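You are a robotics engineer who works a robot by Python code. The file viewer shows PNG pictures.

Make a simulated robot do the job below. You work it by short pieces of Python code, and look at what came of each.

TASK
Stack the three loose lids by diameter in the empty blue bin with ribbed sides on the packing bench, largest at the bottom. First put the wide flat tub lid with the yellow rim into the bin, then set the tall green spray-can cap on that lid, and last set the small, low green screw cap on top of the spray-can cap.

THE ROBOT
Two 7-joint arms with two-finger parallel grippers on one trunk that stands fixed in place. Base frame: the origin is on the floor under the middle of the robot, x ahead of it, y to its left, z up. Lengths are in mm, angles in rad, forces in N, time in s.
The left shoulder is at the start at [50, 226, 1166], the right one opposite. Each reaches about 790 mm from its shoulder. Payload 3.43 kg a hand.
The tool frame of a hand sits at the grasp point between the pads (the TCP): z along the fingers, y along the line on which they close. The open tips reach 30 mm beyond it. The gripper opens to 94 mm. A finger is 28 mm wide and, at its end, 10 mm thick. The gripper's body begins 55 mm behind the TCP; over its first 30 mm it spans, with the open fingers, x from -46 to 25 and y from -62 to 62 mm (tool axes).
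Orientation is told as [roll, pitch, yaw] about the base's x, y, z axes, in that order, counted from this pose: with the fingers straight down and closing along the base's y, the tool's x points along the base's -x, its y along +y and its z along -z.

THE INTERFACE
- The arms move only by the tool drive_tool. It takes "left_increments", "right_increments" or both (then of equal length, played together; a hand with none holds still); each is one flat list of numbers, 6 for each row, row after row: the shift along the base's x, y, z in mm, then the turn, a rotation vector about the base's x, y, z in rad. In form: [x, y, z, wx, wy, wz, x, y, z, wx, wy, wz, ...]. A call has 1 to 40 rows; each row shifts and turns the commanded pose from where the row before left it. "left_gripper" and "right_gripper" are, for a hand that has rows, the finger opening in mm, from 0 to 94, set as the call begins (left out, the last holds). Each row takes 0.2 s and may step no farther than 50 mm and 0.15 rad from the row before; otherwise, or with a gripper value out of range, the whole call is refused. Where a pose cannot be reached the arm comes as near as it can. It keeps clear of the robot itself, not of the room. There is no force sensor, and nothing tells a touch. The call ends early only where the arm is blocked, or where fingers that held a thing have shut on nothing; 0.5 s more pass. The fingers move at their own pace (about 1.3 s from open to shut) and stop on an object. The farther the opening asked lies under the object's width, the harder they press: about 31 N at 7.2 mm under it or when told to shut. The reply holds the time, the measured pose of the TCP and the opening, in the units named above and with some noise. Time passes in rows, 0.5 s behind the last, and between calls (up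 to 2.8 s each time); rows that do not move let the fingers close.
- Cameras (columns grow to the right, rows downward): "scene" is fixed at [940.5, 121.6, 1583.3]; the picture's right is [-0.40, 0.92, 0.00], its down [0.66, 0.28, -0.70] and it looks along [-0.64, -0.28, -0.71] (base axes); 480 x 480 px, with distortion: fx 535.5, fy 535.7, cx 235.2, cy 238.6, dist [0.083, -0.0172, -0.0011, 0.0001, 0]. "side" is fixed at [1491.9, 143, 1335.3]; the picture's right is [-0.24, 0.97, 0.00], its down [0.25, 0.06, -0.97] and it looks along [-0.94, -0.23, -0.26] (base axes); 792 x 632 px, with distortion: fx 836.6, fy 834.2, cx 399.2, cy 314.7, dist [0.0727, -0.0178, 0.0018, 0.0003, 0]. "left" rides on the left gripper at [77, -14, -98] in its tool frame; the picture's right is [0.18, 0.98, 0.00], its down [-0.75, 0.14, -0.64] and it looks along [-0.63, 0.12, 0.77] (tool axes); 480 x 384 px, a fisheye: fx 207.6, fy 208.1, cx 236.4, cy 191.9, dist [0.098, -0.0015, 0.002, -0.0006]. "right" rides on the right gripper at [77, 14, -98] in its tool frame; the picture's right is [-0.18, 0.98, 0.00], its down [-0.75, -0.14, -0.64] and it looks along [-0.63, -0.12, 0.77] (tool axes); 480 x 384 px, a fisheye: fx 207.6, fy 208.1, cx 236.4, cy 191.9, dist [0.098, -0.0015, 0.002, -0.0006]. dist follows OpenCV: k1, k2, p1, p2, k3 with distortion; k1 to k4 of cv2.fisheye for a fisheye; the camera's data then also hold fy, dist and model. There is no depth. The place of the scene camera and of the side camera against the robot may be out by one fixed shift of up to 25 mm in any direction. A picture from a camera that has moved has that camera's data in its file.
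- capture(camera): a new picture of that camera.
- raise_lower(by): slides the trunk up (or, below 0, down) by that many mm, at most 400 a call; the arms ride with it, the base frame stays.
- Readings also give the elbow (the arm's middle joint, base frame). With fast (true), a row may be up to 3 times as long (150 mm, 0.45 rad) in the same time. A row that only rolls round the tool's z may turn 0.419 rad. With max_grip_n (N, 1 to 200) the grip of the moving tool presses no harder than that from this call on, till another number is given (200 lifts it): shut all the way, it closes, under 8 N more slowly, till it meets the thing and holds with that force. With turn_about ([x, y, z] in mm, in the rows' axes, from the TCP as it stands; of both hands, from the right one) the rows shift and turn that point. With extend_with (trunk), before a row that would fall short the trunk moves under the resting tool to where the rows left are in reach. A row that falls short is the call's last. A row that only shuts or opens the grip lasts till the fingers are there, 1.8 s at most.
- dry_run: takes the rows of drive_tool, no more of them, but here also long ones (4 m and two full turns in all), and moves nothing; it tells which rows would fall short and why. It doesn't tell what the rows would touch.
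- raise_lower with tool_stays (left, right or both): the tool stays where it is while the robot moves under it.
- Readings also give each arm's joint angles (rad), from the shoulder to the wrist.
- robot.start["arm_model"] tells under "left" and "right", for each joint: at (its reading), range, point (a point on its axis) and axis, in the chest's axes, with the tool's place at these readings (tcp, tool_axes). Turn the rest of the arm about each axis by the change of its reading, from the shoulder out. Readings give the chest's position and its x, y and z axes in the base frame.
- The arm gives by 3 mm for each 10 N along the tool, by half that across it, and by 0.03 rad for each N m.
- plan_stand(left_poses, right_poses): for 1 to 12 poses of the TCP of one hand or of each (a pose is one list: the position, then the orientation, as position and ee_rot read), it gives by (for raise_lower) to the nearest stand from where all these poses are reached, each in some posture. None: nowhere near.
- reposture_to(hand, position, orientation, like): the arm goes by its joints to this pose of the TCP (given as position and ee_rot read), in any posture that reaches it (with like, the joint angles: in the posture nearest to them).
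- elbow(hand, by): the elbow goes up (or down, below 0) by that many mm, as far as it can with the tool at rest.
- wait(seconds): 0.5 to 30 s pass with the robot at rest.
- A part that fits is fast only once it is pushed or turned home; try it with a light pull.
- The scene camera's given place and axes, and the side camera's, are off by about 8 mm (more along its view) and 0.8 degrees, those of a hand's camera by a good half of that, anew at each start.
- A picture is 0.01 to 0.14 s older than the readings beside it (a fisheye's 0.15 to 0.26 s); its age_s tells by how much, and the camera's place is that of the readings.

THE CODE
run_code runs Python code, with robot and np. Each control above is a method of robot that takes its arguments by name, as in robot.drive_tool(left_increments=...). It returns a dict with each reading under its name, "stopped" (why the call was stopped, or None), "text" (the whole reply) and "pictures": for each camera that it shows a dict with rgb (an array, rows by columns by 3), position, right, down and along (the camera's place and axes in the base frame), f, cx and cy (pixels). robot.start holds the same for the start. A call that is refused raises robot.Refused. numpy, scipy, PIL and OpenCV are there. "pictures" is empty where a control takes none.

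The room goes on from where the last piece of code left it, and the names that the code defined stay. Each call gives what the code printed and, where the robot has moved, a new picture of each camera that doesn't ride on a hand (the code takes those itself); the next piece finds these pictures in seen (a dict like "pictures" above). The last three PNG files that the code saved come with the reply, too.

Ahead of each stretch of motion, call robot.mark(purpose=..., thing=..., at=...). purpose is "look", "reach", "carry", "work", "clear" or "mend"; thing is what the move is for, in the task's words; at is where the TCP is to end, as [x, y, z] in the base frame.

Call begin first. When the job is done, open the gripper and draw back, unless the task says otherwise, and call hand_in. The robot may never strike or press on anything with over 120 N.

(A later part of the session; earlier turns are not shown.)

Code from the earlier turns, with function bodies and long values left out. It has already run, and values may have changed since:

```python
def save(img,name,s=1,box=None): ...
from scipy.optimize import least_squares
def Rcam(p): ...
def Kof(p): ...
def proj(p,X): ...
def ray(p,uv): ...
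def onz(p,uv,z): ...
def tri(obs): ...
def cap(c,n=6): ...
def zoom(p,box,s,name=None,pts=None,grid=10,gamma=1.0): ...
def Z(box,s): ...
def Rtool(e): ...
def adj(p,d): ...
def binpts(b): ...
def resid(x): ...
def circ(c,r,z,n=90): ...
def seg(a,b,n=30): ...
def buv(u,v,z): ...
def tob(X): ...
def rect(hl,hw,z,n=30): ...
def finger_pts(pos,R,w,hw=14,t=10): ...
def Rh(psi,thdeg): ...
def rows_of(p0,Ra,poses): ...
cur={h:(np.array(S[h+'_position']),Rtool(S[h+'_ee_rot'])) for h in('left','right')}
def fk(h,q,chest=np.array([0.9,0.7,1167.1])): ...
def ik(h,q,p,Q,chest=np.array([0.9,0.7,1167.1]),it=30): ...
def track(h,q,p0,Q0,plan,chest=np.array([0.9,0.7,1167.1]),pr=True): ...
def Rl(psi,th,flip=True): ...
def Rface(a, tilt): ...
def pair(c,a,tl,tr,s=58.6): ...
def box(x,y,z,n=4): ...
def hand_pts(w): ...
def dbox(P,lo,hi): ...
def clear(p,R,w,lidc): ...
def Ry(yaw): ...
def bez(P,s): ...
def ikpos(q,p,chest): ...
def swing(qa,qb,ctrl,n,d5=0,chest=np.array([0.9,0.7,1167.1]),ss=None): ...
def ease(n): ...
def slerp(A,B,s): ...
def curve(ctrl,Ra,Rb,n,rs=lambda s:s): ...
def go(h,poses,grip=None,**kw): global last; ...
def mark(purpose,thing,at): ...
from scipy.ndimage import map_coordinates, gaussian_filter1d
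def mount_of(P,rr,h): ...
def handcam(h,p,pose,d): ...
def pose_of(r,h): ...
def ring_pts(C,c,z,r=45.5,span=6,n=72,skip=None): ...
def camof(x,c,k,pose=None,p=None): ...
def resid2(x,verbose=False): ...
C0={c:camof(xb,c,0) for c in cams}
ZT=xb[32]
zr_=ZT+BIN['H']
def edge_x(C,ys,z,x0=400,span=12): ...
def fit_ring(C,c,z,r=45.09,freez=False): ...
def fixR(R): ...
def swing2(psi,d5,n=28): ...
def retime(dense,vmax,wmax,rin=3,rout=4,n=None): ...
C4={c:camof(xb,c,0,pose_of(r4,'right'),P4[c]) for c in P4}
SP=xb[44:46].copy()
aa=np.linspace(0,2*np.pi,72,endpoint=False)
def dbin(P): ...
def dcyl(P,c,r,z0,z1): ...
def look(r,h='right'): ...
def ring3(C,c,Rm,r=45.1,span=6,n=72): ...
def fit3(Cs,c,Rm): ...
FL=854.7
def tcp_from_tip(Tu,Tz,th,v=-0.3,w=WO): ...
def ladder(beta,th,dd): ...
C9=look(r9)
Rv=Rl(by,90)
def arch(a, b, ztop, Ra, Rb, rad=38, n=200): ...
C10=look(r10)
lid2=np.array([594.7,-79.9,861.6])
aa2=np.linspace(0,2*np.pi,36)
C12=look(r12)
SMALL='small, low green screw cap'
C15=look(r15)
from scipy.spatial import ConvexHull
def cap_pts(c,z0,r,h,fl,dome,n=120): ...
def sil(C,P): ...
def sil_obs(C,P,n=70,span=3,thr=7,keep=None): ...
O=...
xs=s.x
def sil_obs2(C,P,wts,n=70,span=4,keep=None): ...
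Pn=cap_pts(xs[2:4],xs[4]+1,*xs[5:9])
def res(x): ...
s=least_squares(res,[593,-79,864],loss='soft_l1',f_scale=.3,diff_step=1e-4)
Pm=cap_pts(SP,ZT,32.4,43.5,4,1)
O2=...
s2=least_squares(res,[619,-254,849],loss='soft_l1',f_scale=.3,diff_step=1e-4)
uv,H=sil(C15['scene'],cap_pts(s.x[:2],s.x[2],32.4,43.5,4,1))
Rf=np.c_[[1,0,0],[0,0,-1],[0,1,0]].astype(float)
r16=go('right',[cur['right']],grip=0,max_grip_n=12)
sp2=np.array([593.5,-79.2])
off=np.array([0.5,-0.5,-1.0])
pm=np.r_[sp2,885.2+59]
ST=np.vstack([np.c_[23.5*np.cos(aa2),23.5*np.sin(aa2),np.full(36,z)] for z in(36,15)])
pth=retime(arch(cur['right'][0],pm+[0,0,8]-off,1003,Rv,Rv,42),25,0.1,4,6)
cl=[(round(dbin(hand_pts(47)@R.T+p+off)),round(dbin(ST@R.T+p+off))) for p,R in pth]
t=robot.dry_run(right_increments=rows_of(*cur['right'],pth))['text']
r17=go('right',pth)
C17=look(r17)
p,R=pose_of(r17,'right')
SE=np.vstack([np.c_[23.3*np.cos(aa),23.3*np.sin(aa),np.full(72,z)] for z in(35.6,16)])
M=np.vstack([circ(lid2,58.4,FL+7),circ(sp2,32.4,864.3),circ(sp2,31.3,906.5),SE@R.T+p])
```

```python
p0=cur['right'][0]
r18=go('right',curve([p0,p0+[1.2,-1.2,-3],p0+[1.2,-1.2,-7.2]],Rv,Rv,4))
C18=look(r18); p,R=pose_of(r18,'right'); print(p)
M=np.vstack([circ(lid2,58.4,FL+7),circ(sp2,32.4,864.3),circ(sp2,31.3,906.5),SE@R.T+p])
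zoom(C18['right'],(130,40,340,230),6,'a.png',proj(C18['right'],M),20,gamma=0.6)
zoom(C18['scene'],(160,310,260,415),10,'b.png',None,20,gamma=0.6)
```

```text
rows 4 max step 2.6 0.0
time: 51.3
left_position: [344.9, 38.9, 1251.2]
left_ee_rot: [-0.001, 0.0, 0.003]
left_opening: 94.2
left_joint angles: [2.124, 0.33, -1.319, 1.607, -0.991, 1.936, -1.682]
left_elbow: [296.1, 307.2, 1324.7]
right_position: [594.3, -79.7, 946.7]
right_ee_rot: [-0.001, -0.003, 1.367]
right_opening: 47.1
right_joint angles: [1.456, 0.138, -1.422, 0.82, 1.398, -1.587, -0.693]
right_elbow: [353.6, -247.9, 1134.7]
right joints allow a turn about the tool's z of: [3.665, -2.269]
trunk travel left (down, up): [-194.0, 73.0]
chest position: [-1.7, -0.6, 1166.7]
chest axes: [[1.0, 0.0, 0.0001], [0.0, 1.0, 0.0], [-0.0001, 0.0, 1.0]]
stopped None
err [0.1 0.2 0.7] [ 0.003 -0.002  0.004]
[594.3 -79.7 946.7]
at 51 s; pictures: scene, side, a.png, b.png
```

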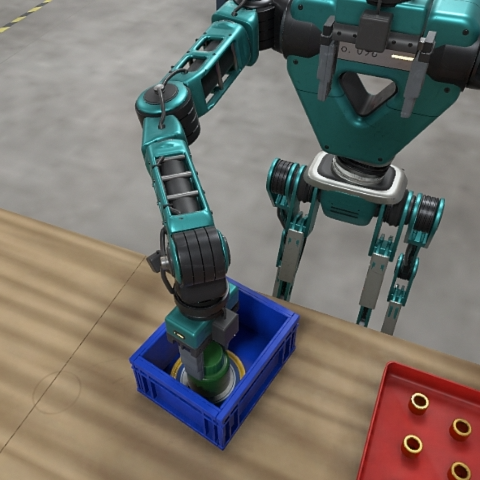

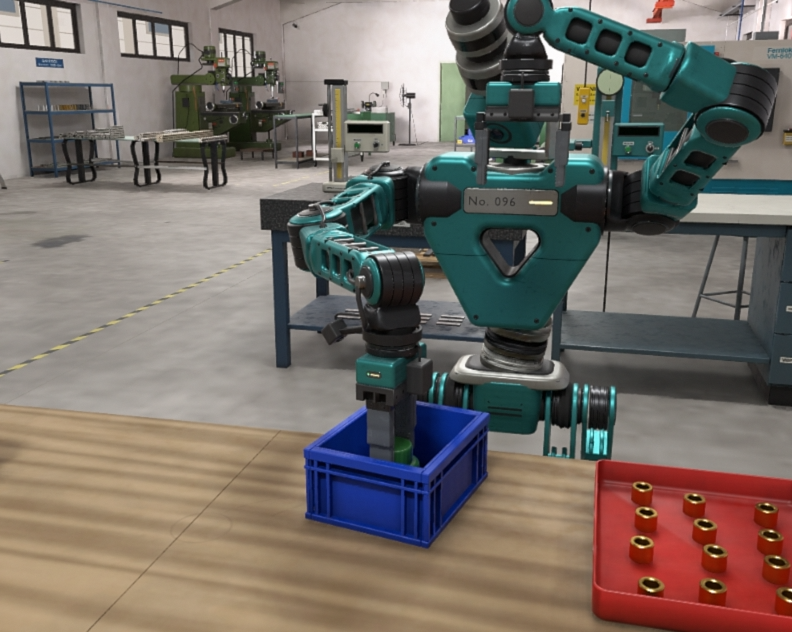

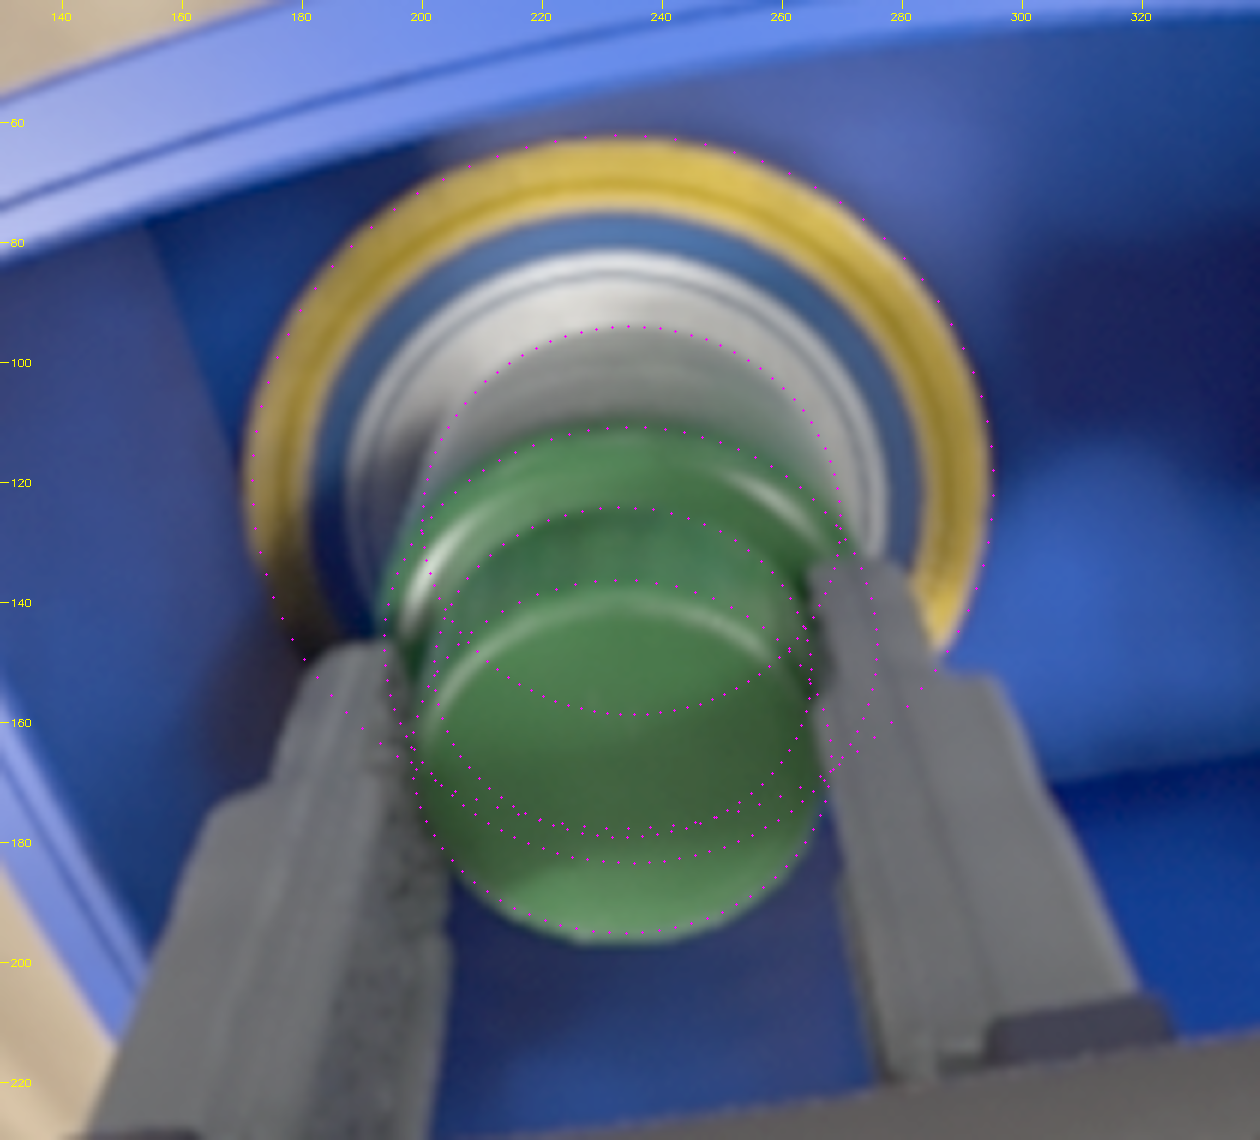

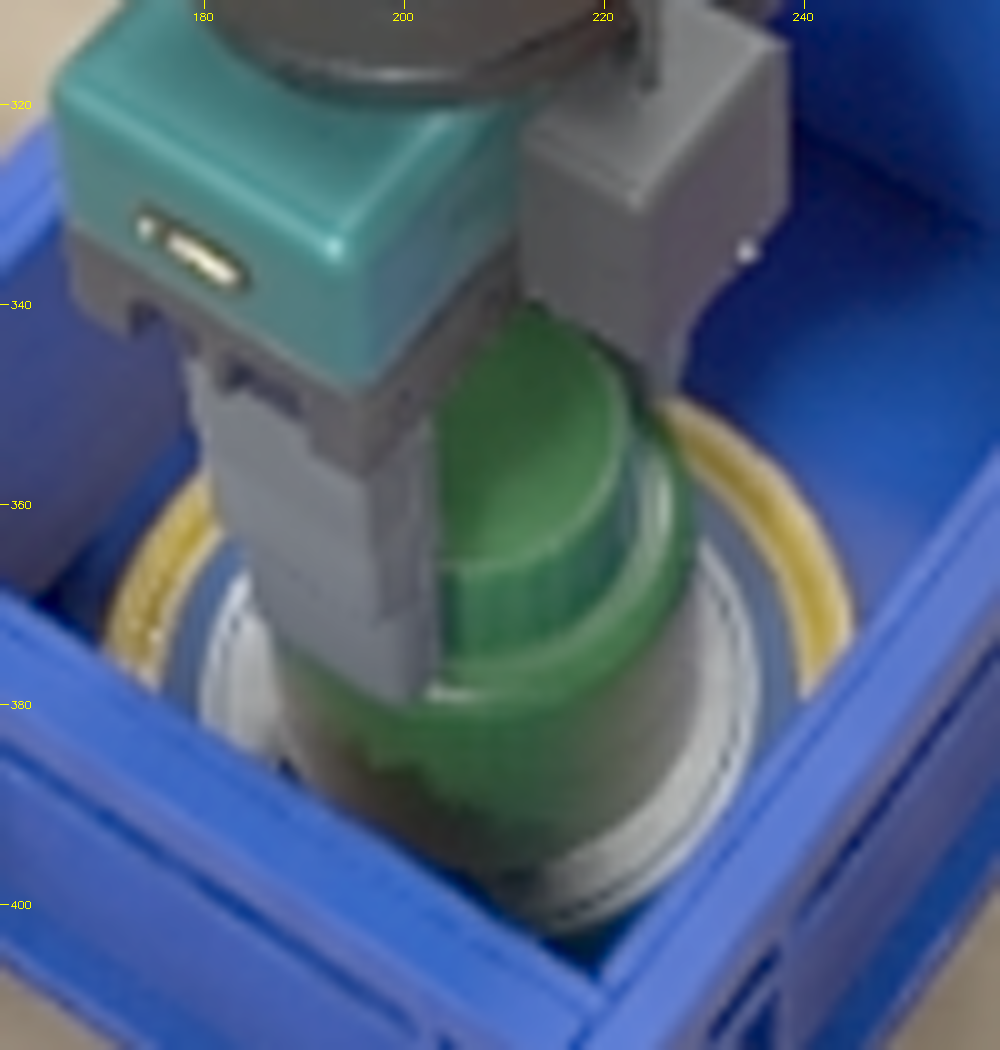

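```python
p0=cur['right'][0]; pe=np.array([500,-190,1085.])
pth=curve([p0,p0+[0,0,75],p0+[0,0,120],pe],Rv,Rv,11)
cl=[(round(dbin(hand_pts(70)@R.T+p)),round(dcyl(hand_pts(70)@R.T+p,sp2,23.6,908,932))) for p,R in pth]; print(cl)
t=robot.dry_run(right_increments=rows_of(*cur['right'],pth))['text']; print(t)
assert t.startswith('every') and np.min(cl)>=6
mark('clear',SMALL,pe)
r19=go('right',[cur['right']],grip=70)
assert r19['right_opening']>67
r20=go('right',pth)
C20=look(r20)
M=np.vstack([circ(lid2,58.4,FL+7,45),circ(sp2,31.3,906.5,45),circ(sp2,23.3,929,45),rect(99.7,79.5,zr_)])
zoom(C20['scene'],(120,260,310,460),5,'a.png',proj(C20['scene'],M),20,gamma=0.7)
zoom(C20['side'],(295,385,500,555),5,'b.png',proj(C20['side'],M[45:]),20,gamma=0.7)
zoom(C20['right'],(60,60,300,260),5,'c.png',None,20,gamma=0.7)
```

```text
[(13, 11), (14, 11), (25, 29), (50, 54), (77, 79), (92, 98), (103, 113), (110, 128), (115, 141), (119, 150), (121, 154)]
every row is in reach
rows 1 max step 0.0 0.0
time: 52.1
left_position: [345.0, 38.9, 1251.1]
left_ee_rot: [-0.001, 0.0, 0.003]
left_opening: 94.2
left_joint angles: [2.124, 0.33, -1.319, 1.606, -0.991, 1.936, -1.684]
left_elbow: [296.1, 307.2, 1324.7]
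right_position: [594.0, -79.2, 945.1]
right_ee_rot: [-0.001, -0.003, 1.367]
right_opening: 69.9
right_joint angles: [1.454, 0.138, -1.422, 0.82, 1.398, -1.585, -0.693]
right_elbow: [350.8, -248.1, 1133.0]
right joints allow a turn about the tool's z of: [3.665, -2.269]
trunk travel left (down, up): [-194.0, 73.0]
chest position: [-1.6, -0.6, 1166.7]
chest axes: [[1.0, 0.0, 0.0], [0.0, 1.0, 0.0], [0.0, 0.0, 1.0]]
stopped None
err [-0.2  0.7 -0.9] [ 0.003 -0.002  0.004]
rows 11 max step 31.5 0.0
time: 54.8
left_position: [345.0, 38.9, 1251.1]
left_ee_rot: [-0.001, 0.0, 0.003]
left_opening: 94.2
left_joint angles: [2.128, 0.328, -1.319, 1.602, -0.99, 1.939, -1.684]
left_elbow: [294.6, 303.6, 1328.3]
right_position: [500.6, -188.3, 1083.5]
right_ee_rot: [-0.002, -0.003, 1.367]
right_opening: 69.9
right_joint angles: [1.676, 0.649, -1.368, 1.503, 1.639, -1.836, -0.494]
right_elbow: [300.6, -395.9, 1192.1]
right joints allow a turn about the tool's z of: [3.491, -2.443]
trunk travel left (down, up): [-194.0, 73.0]
chest position: [-0.0, -0.9, 1163.5]
chest axes: [[1.0, 0.0, 0.0], [0.0, 1.0, 0.0], [0.0, 0.0, 1.0]]
stopped None
err [ 0.6  1.7 -1.5] [ 0.003 -0.003  0.004]
at 55 s; pictures: scene, side, a.png, b.png, c.png
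```

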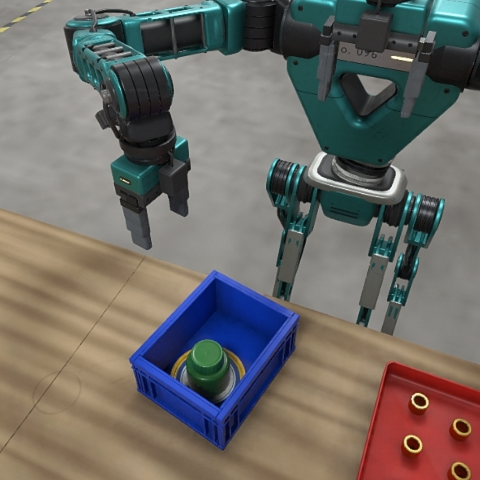

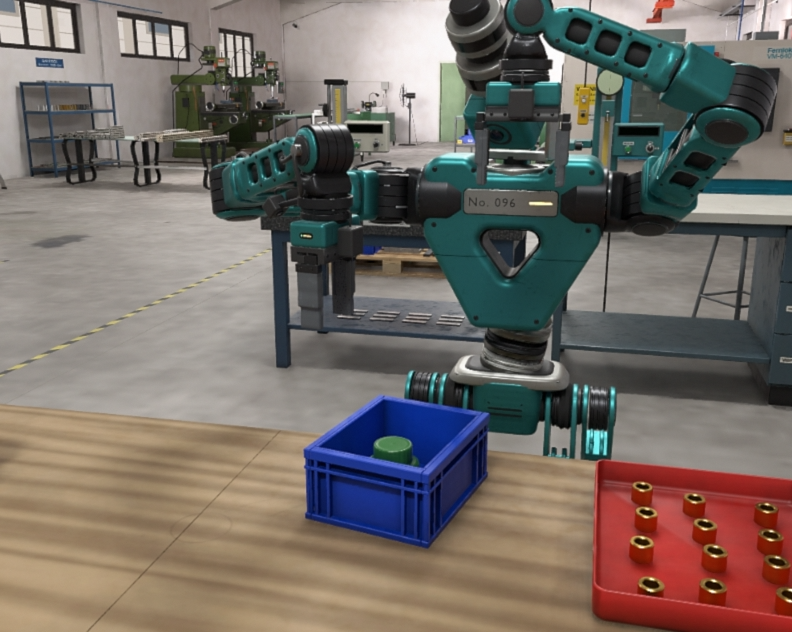

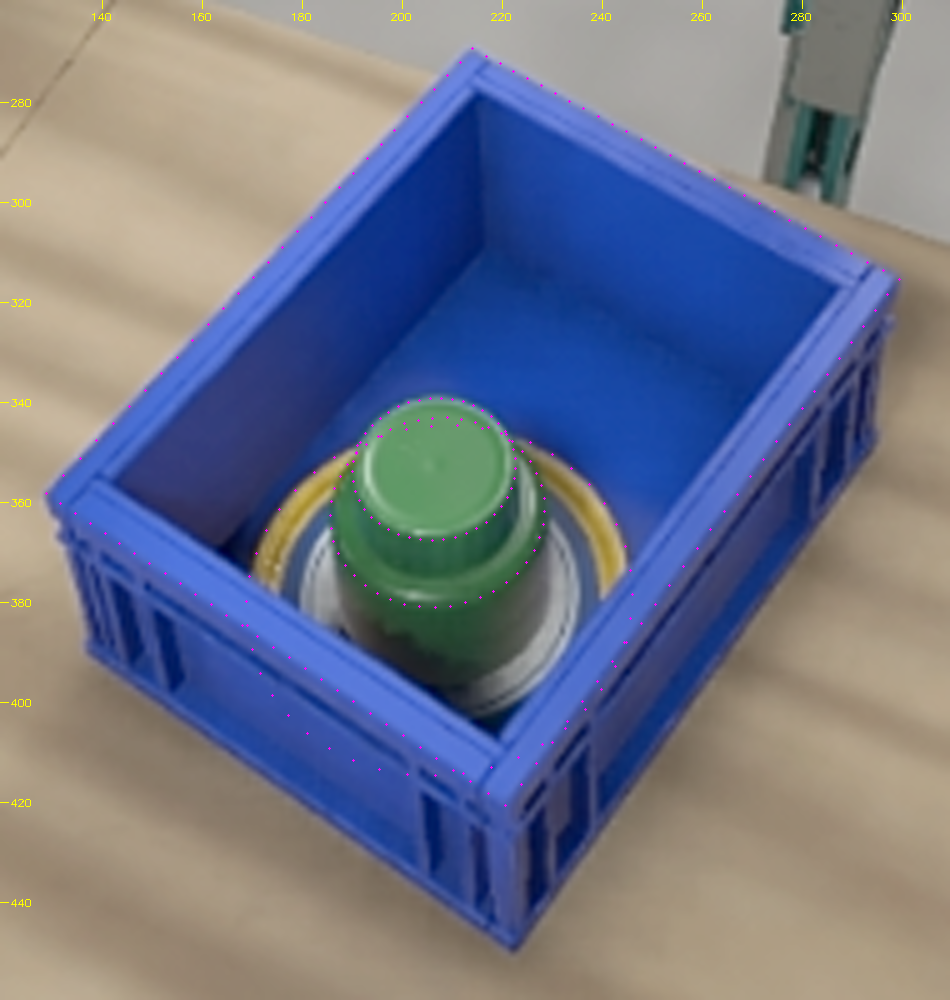

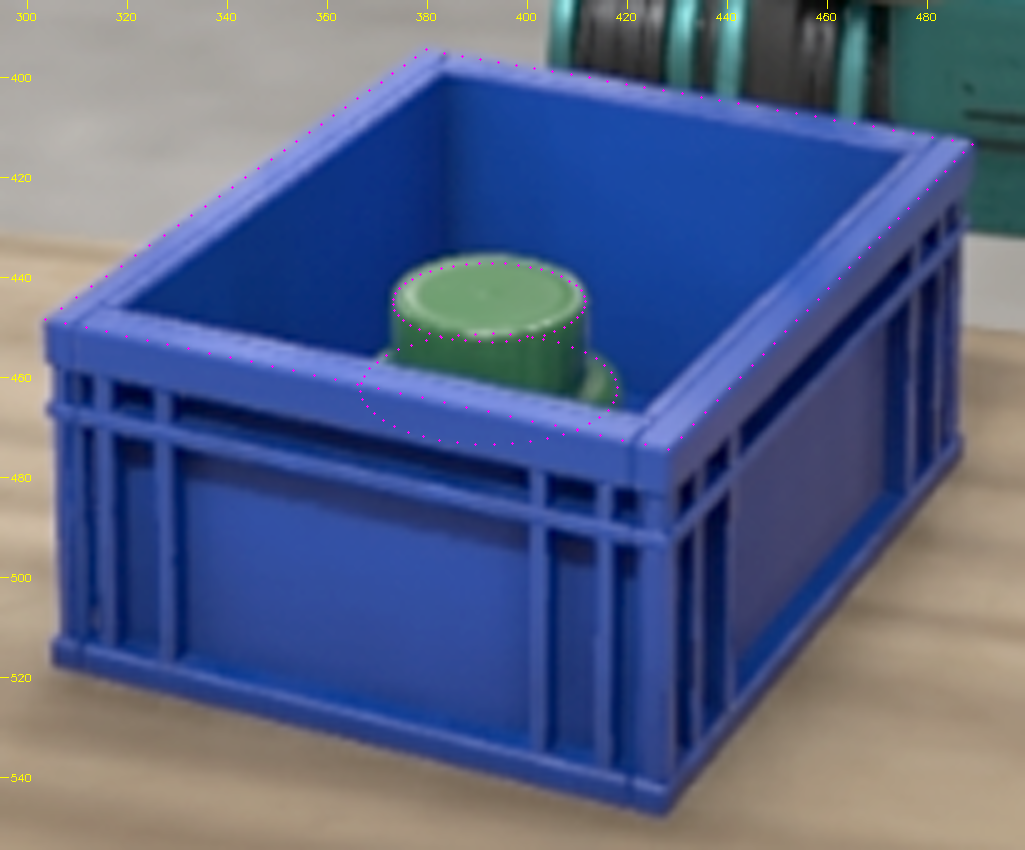

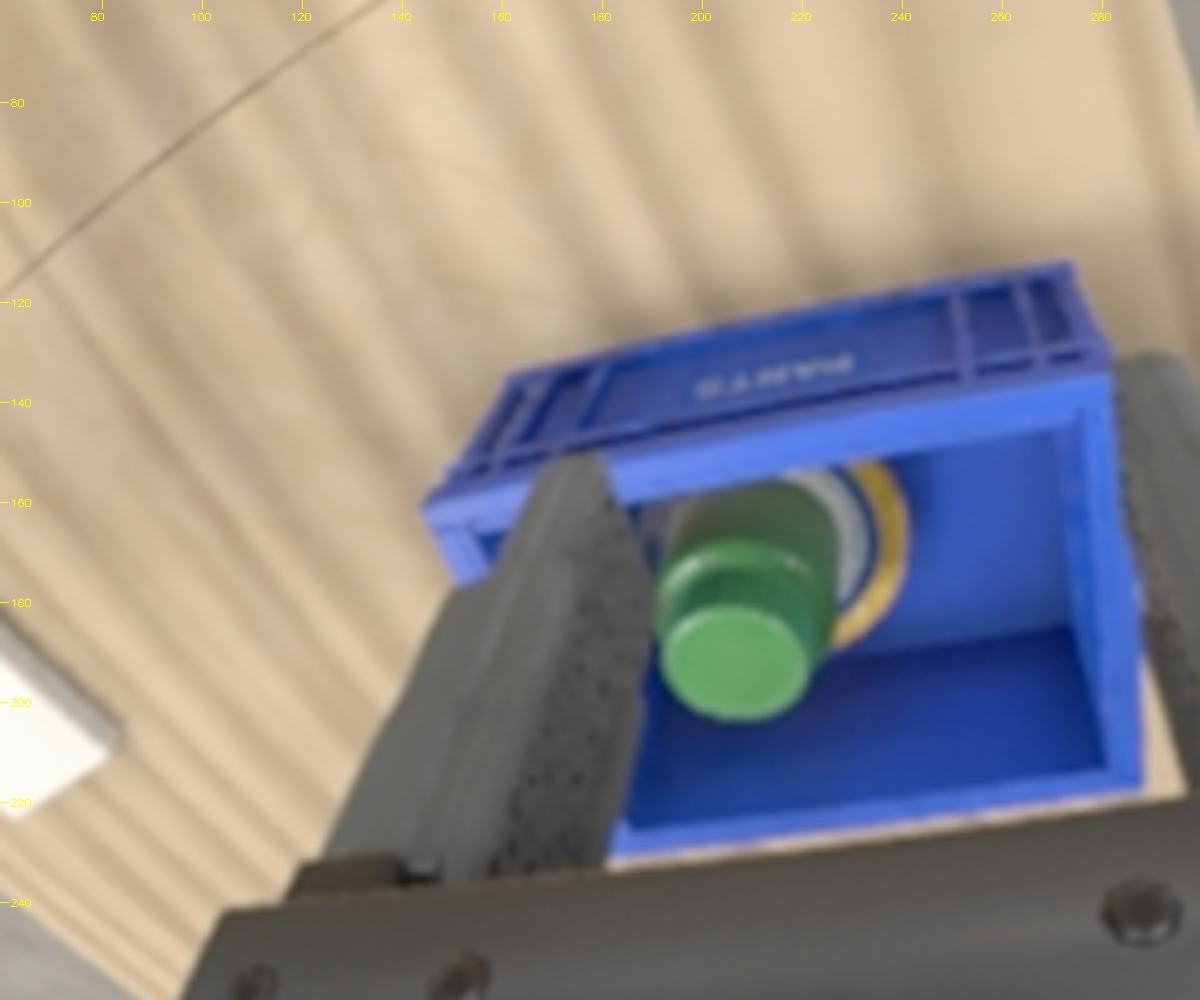

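Request:
hand_in()

```text
Handed in.
```

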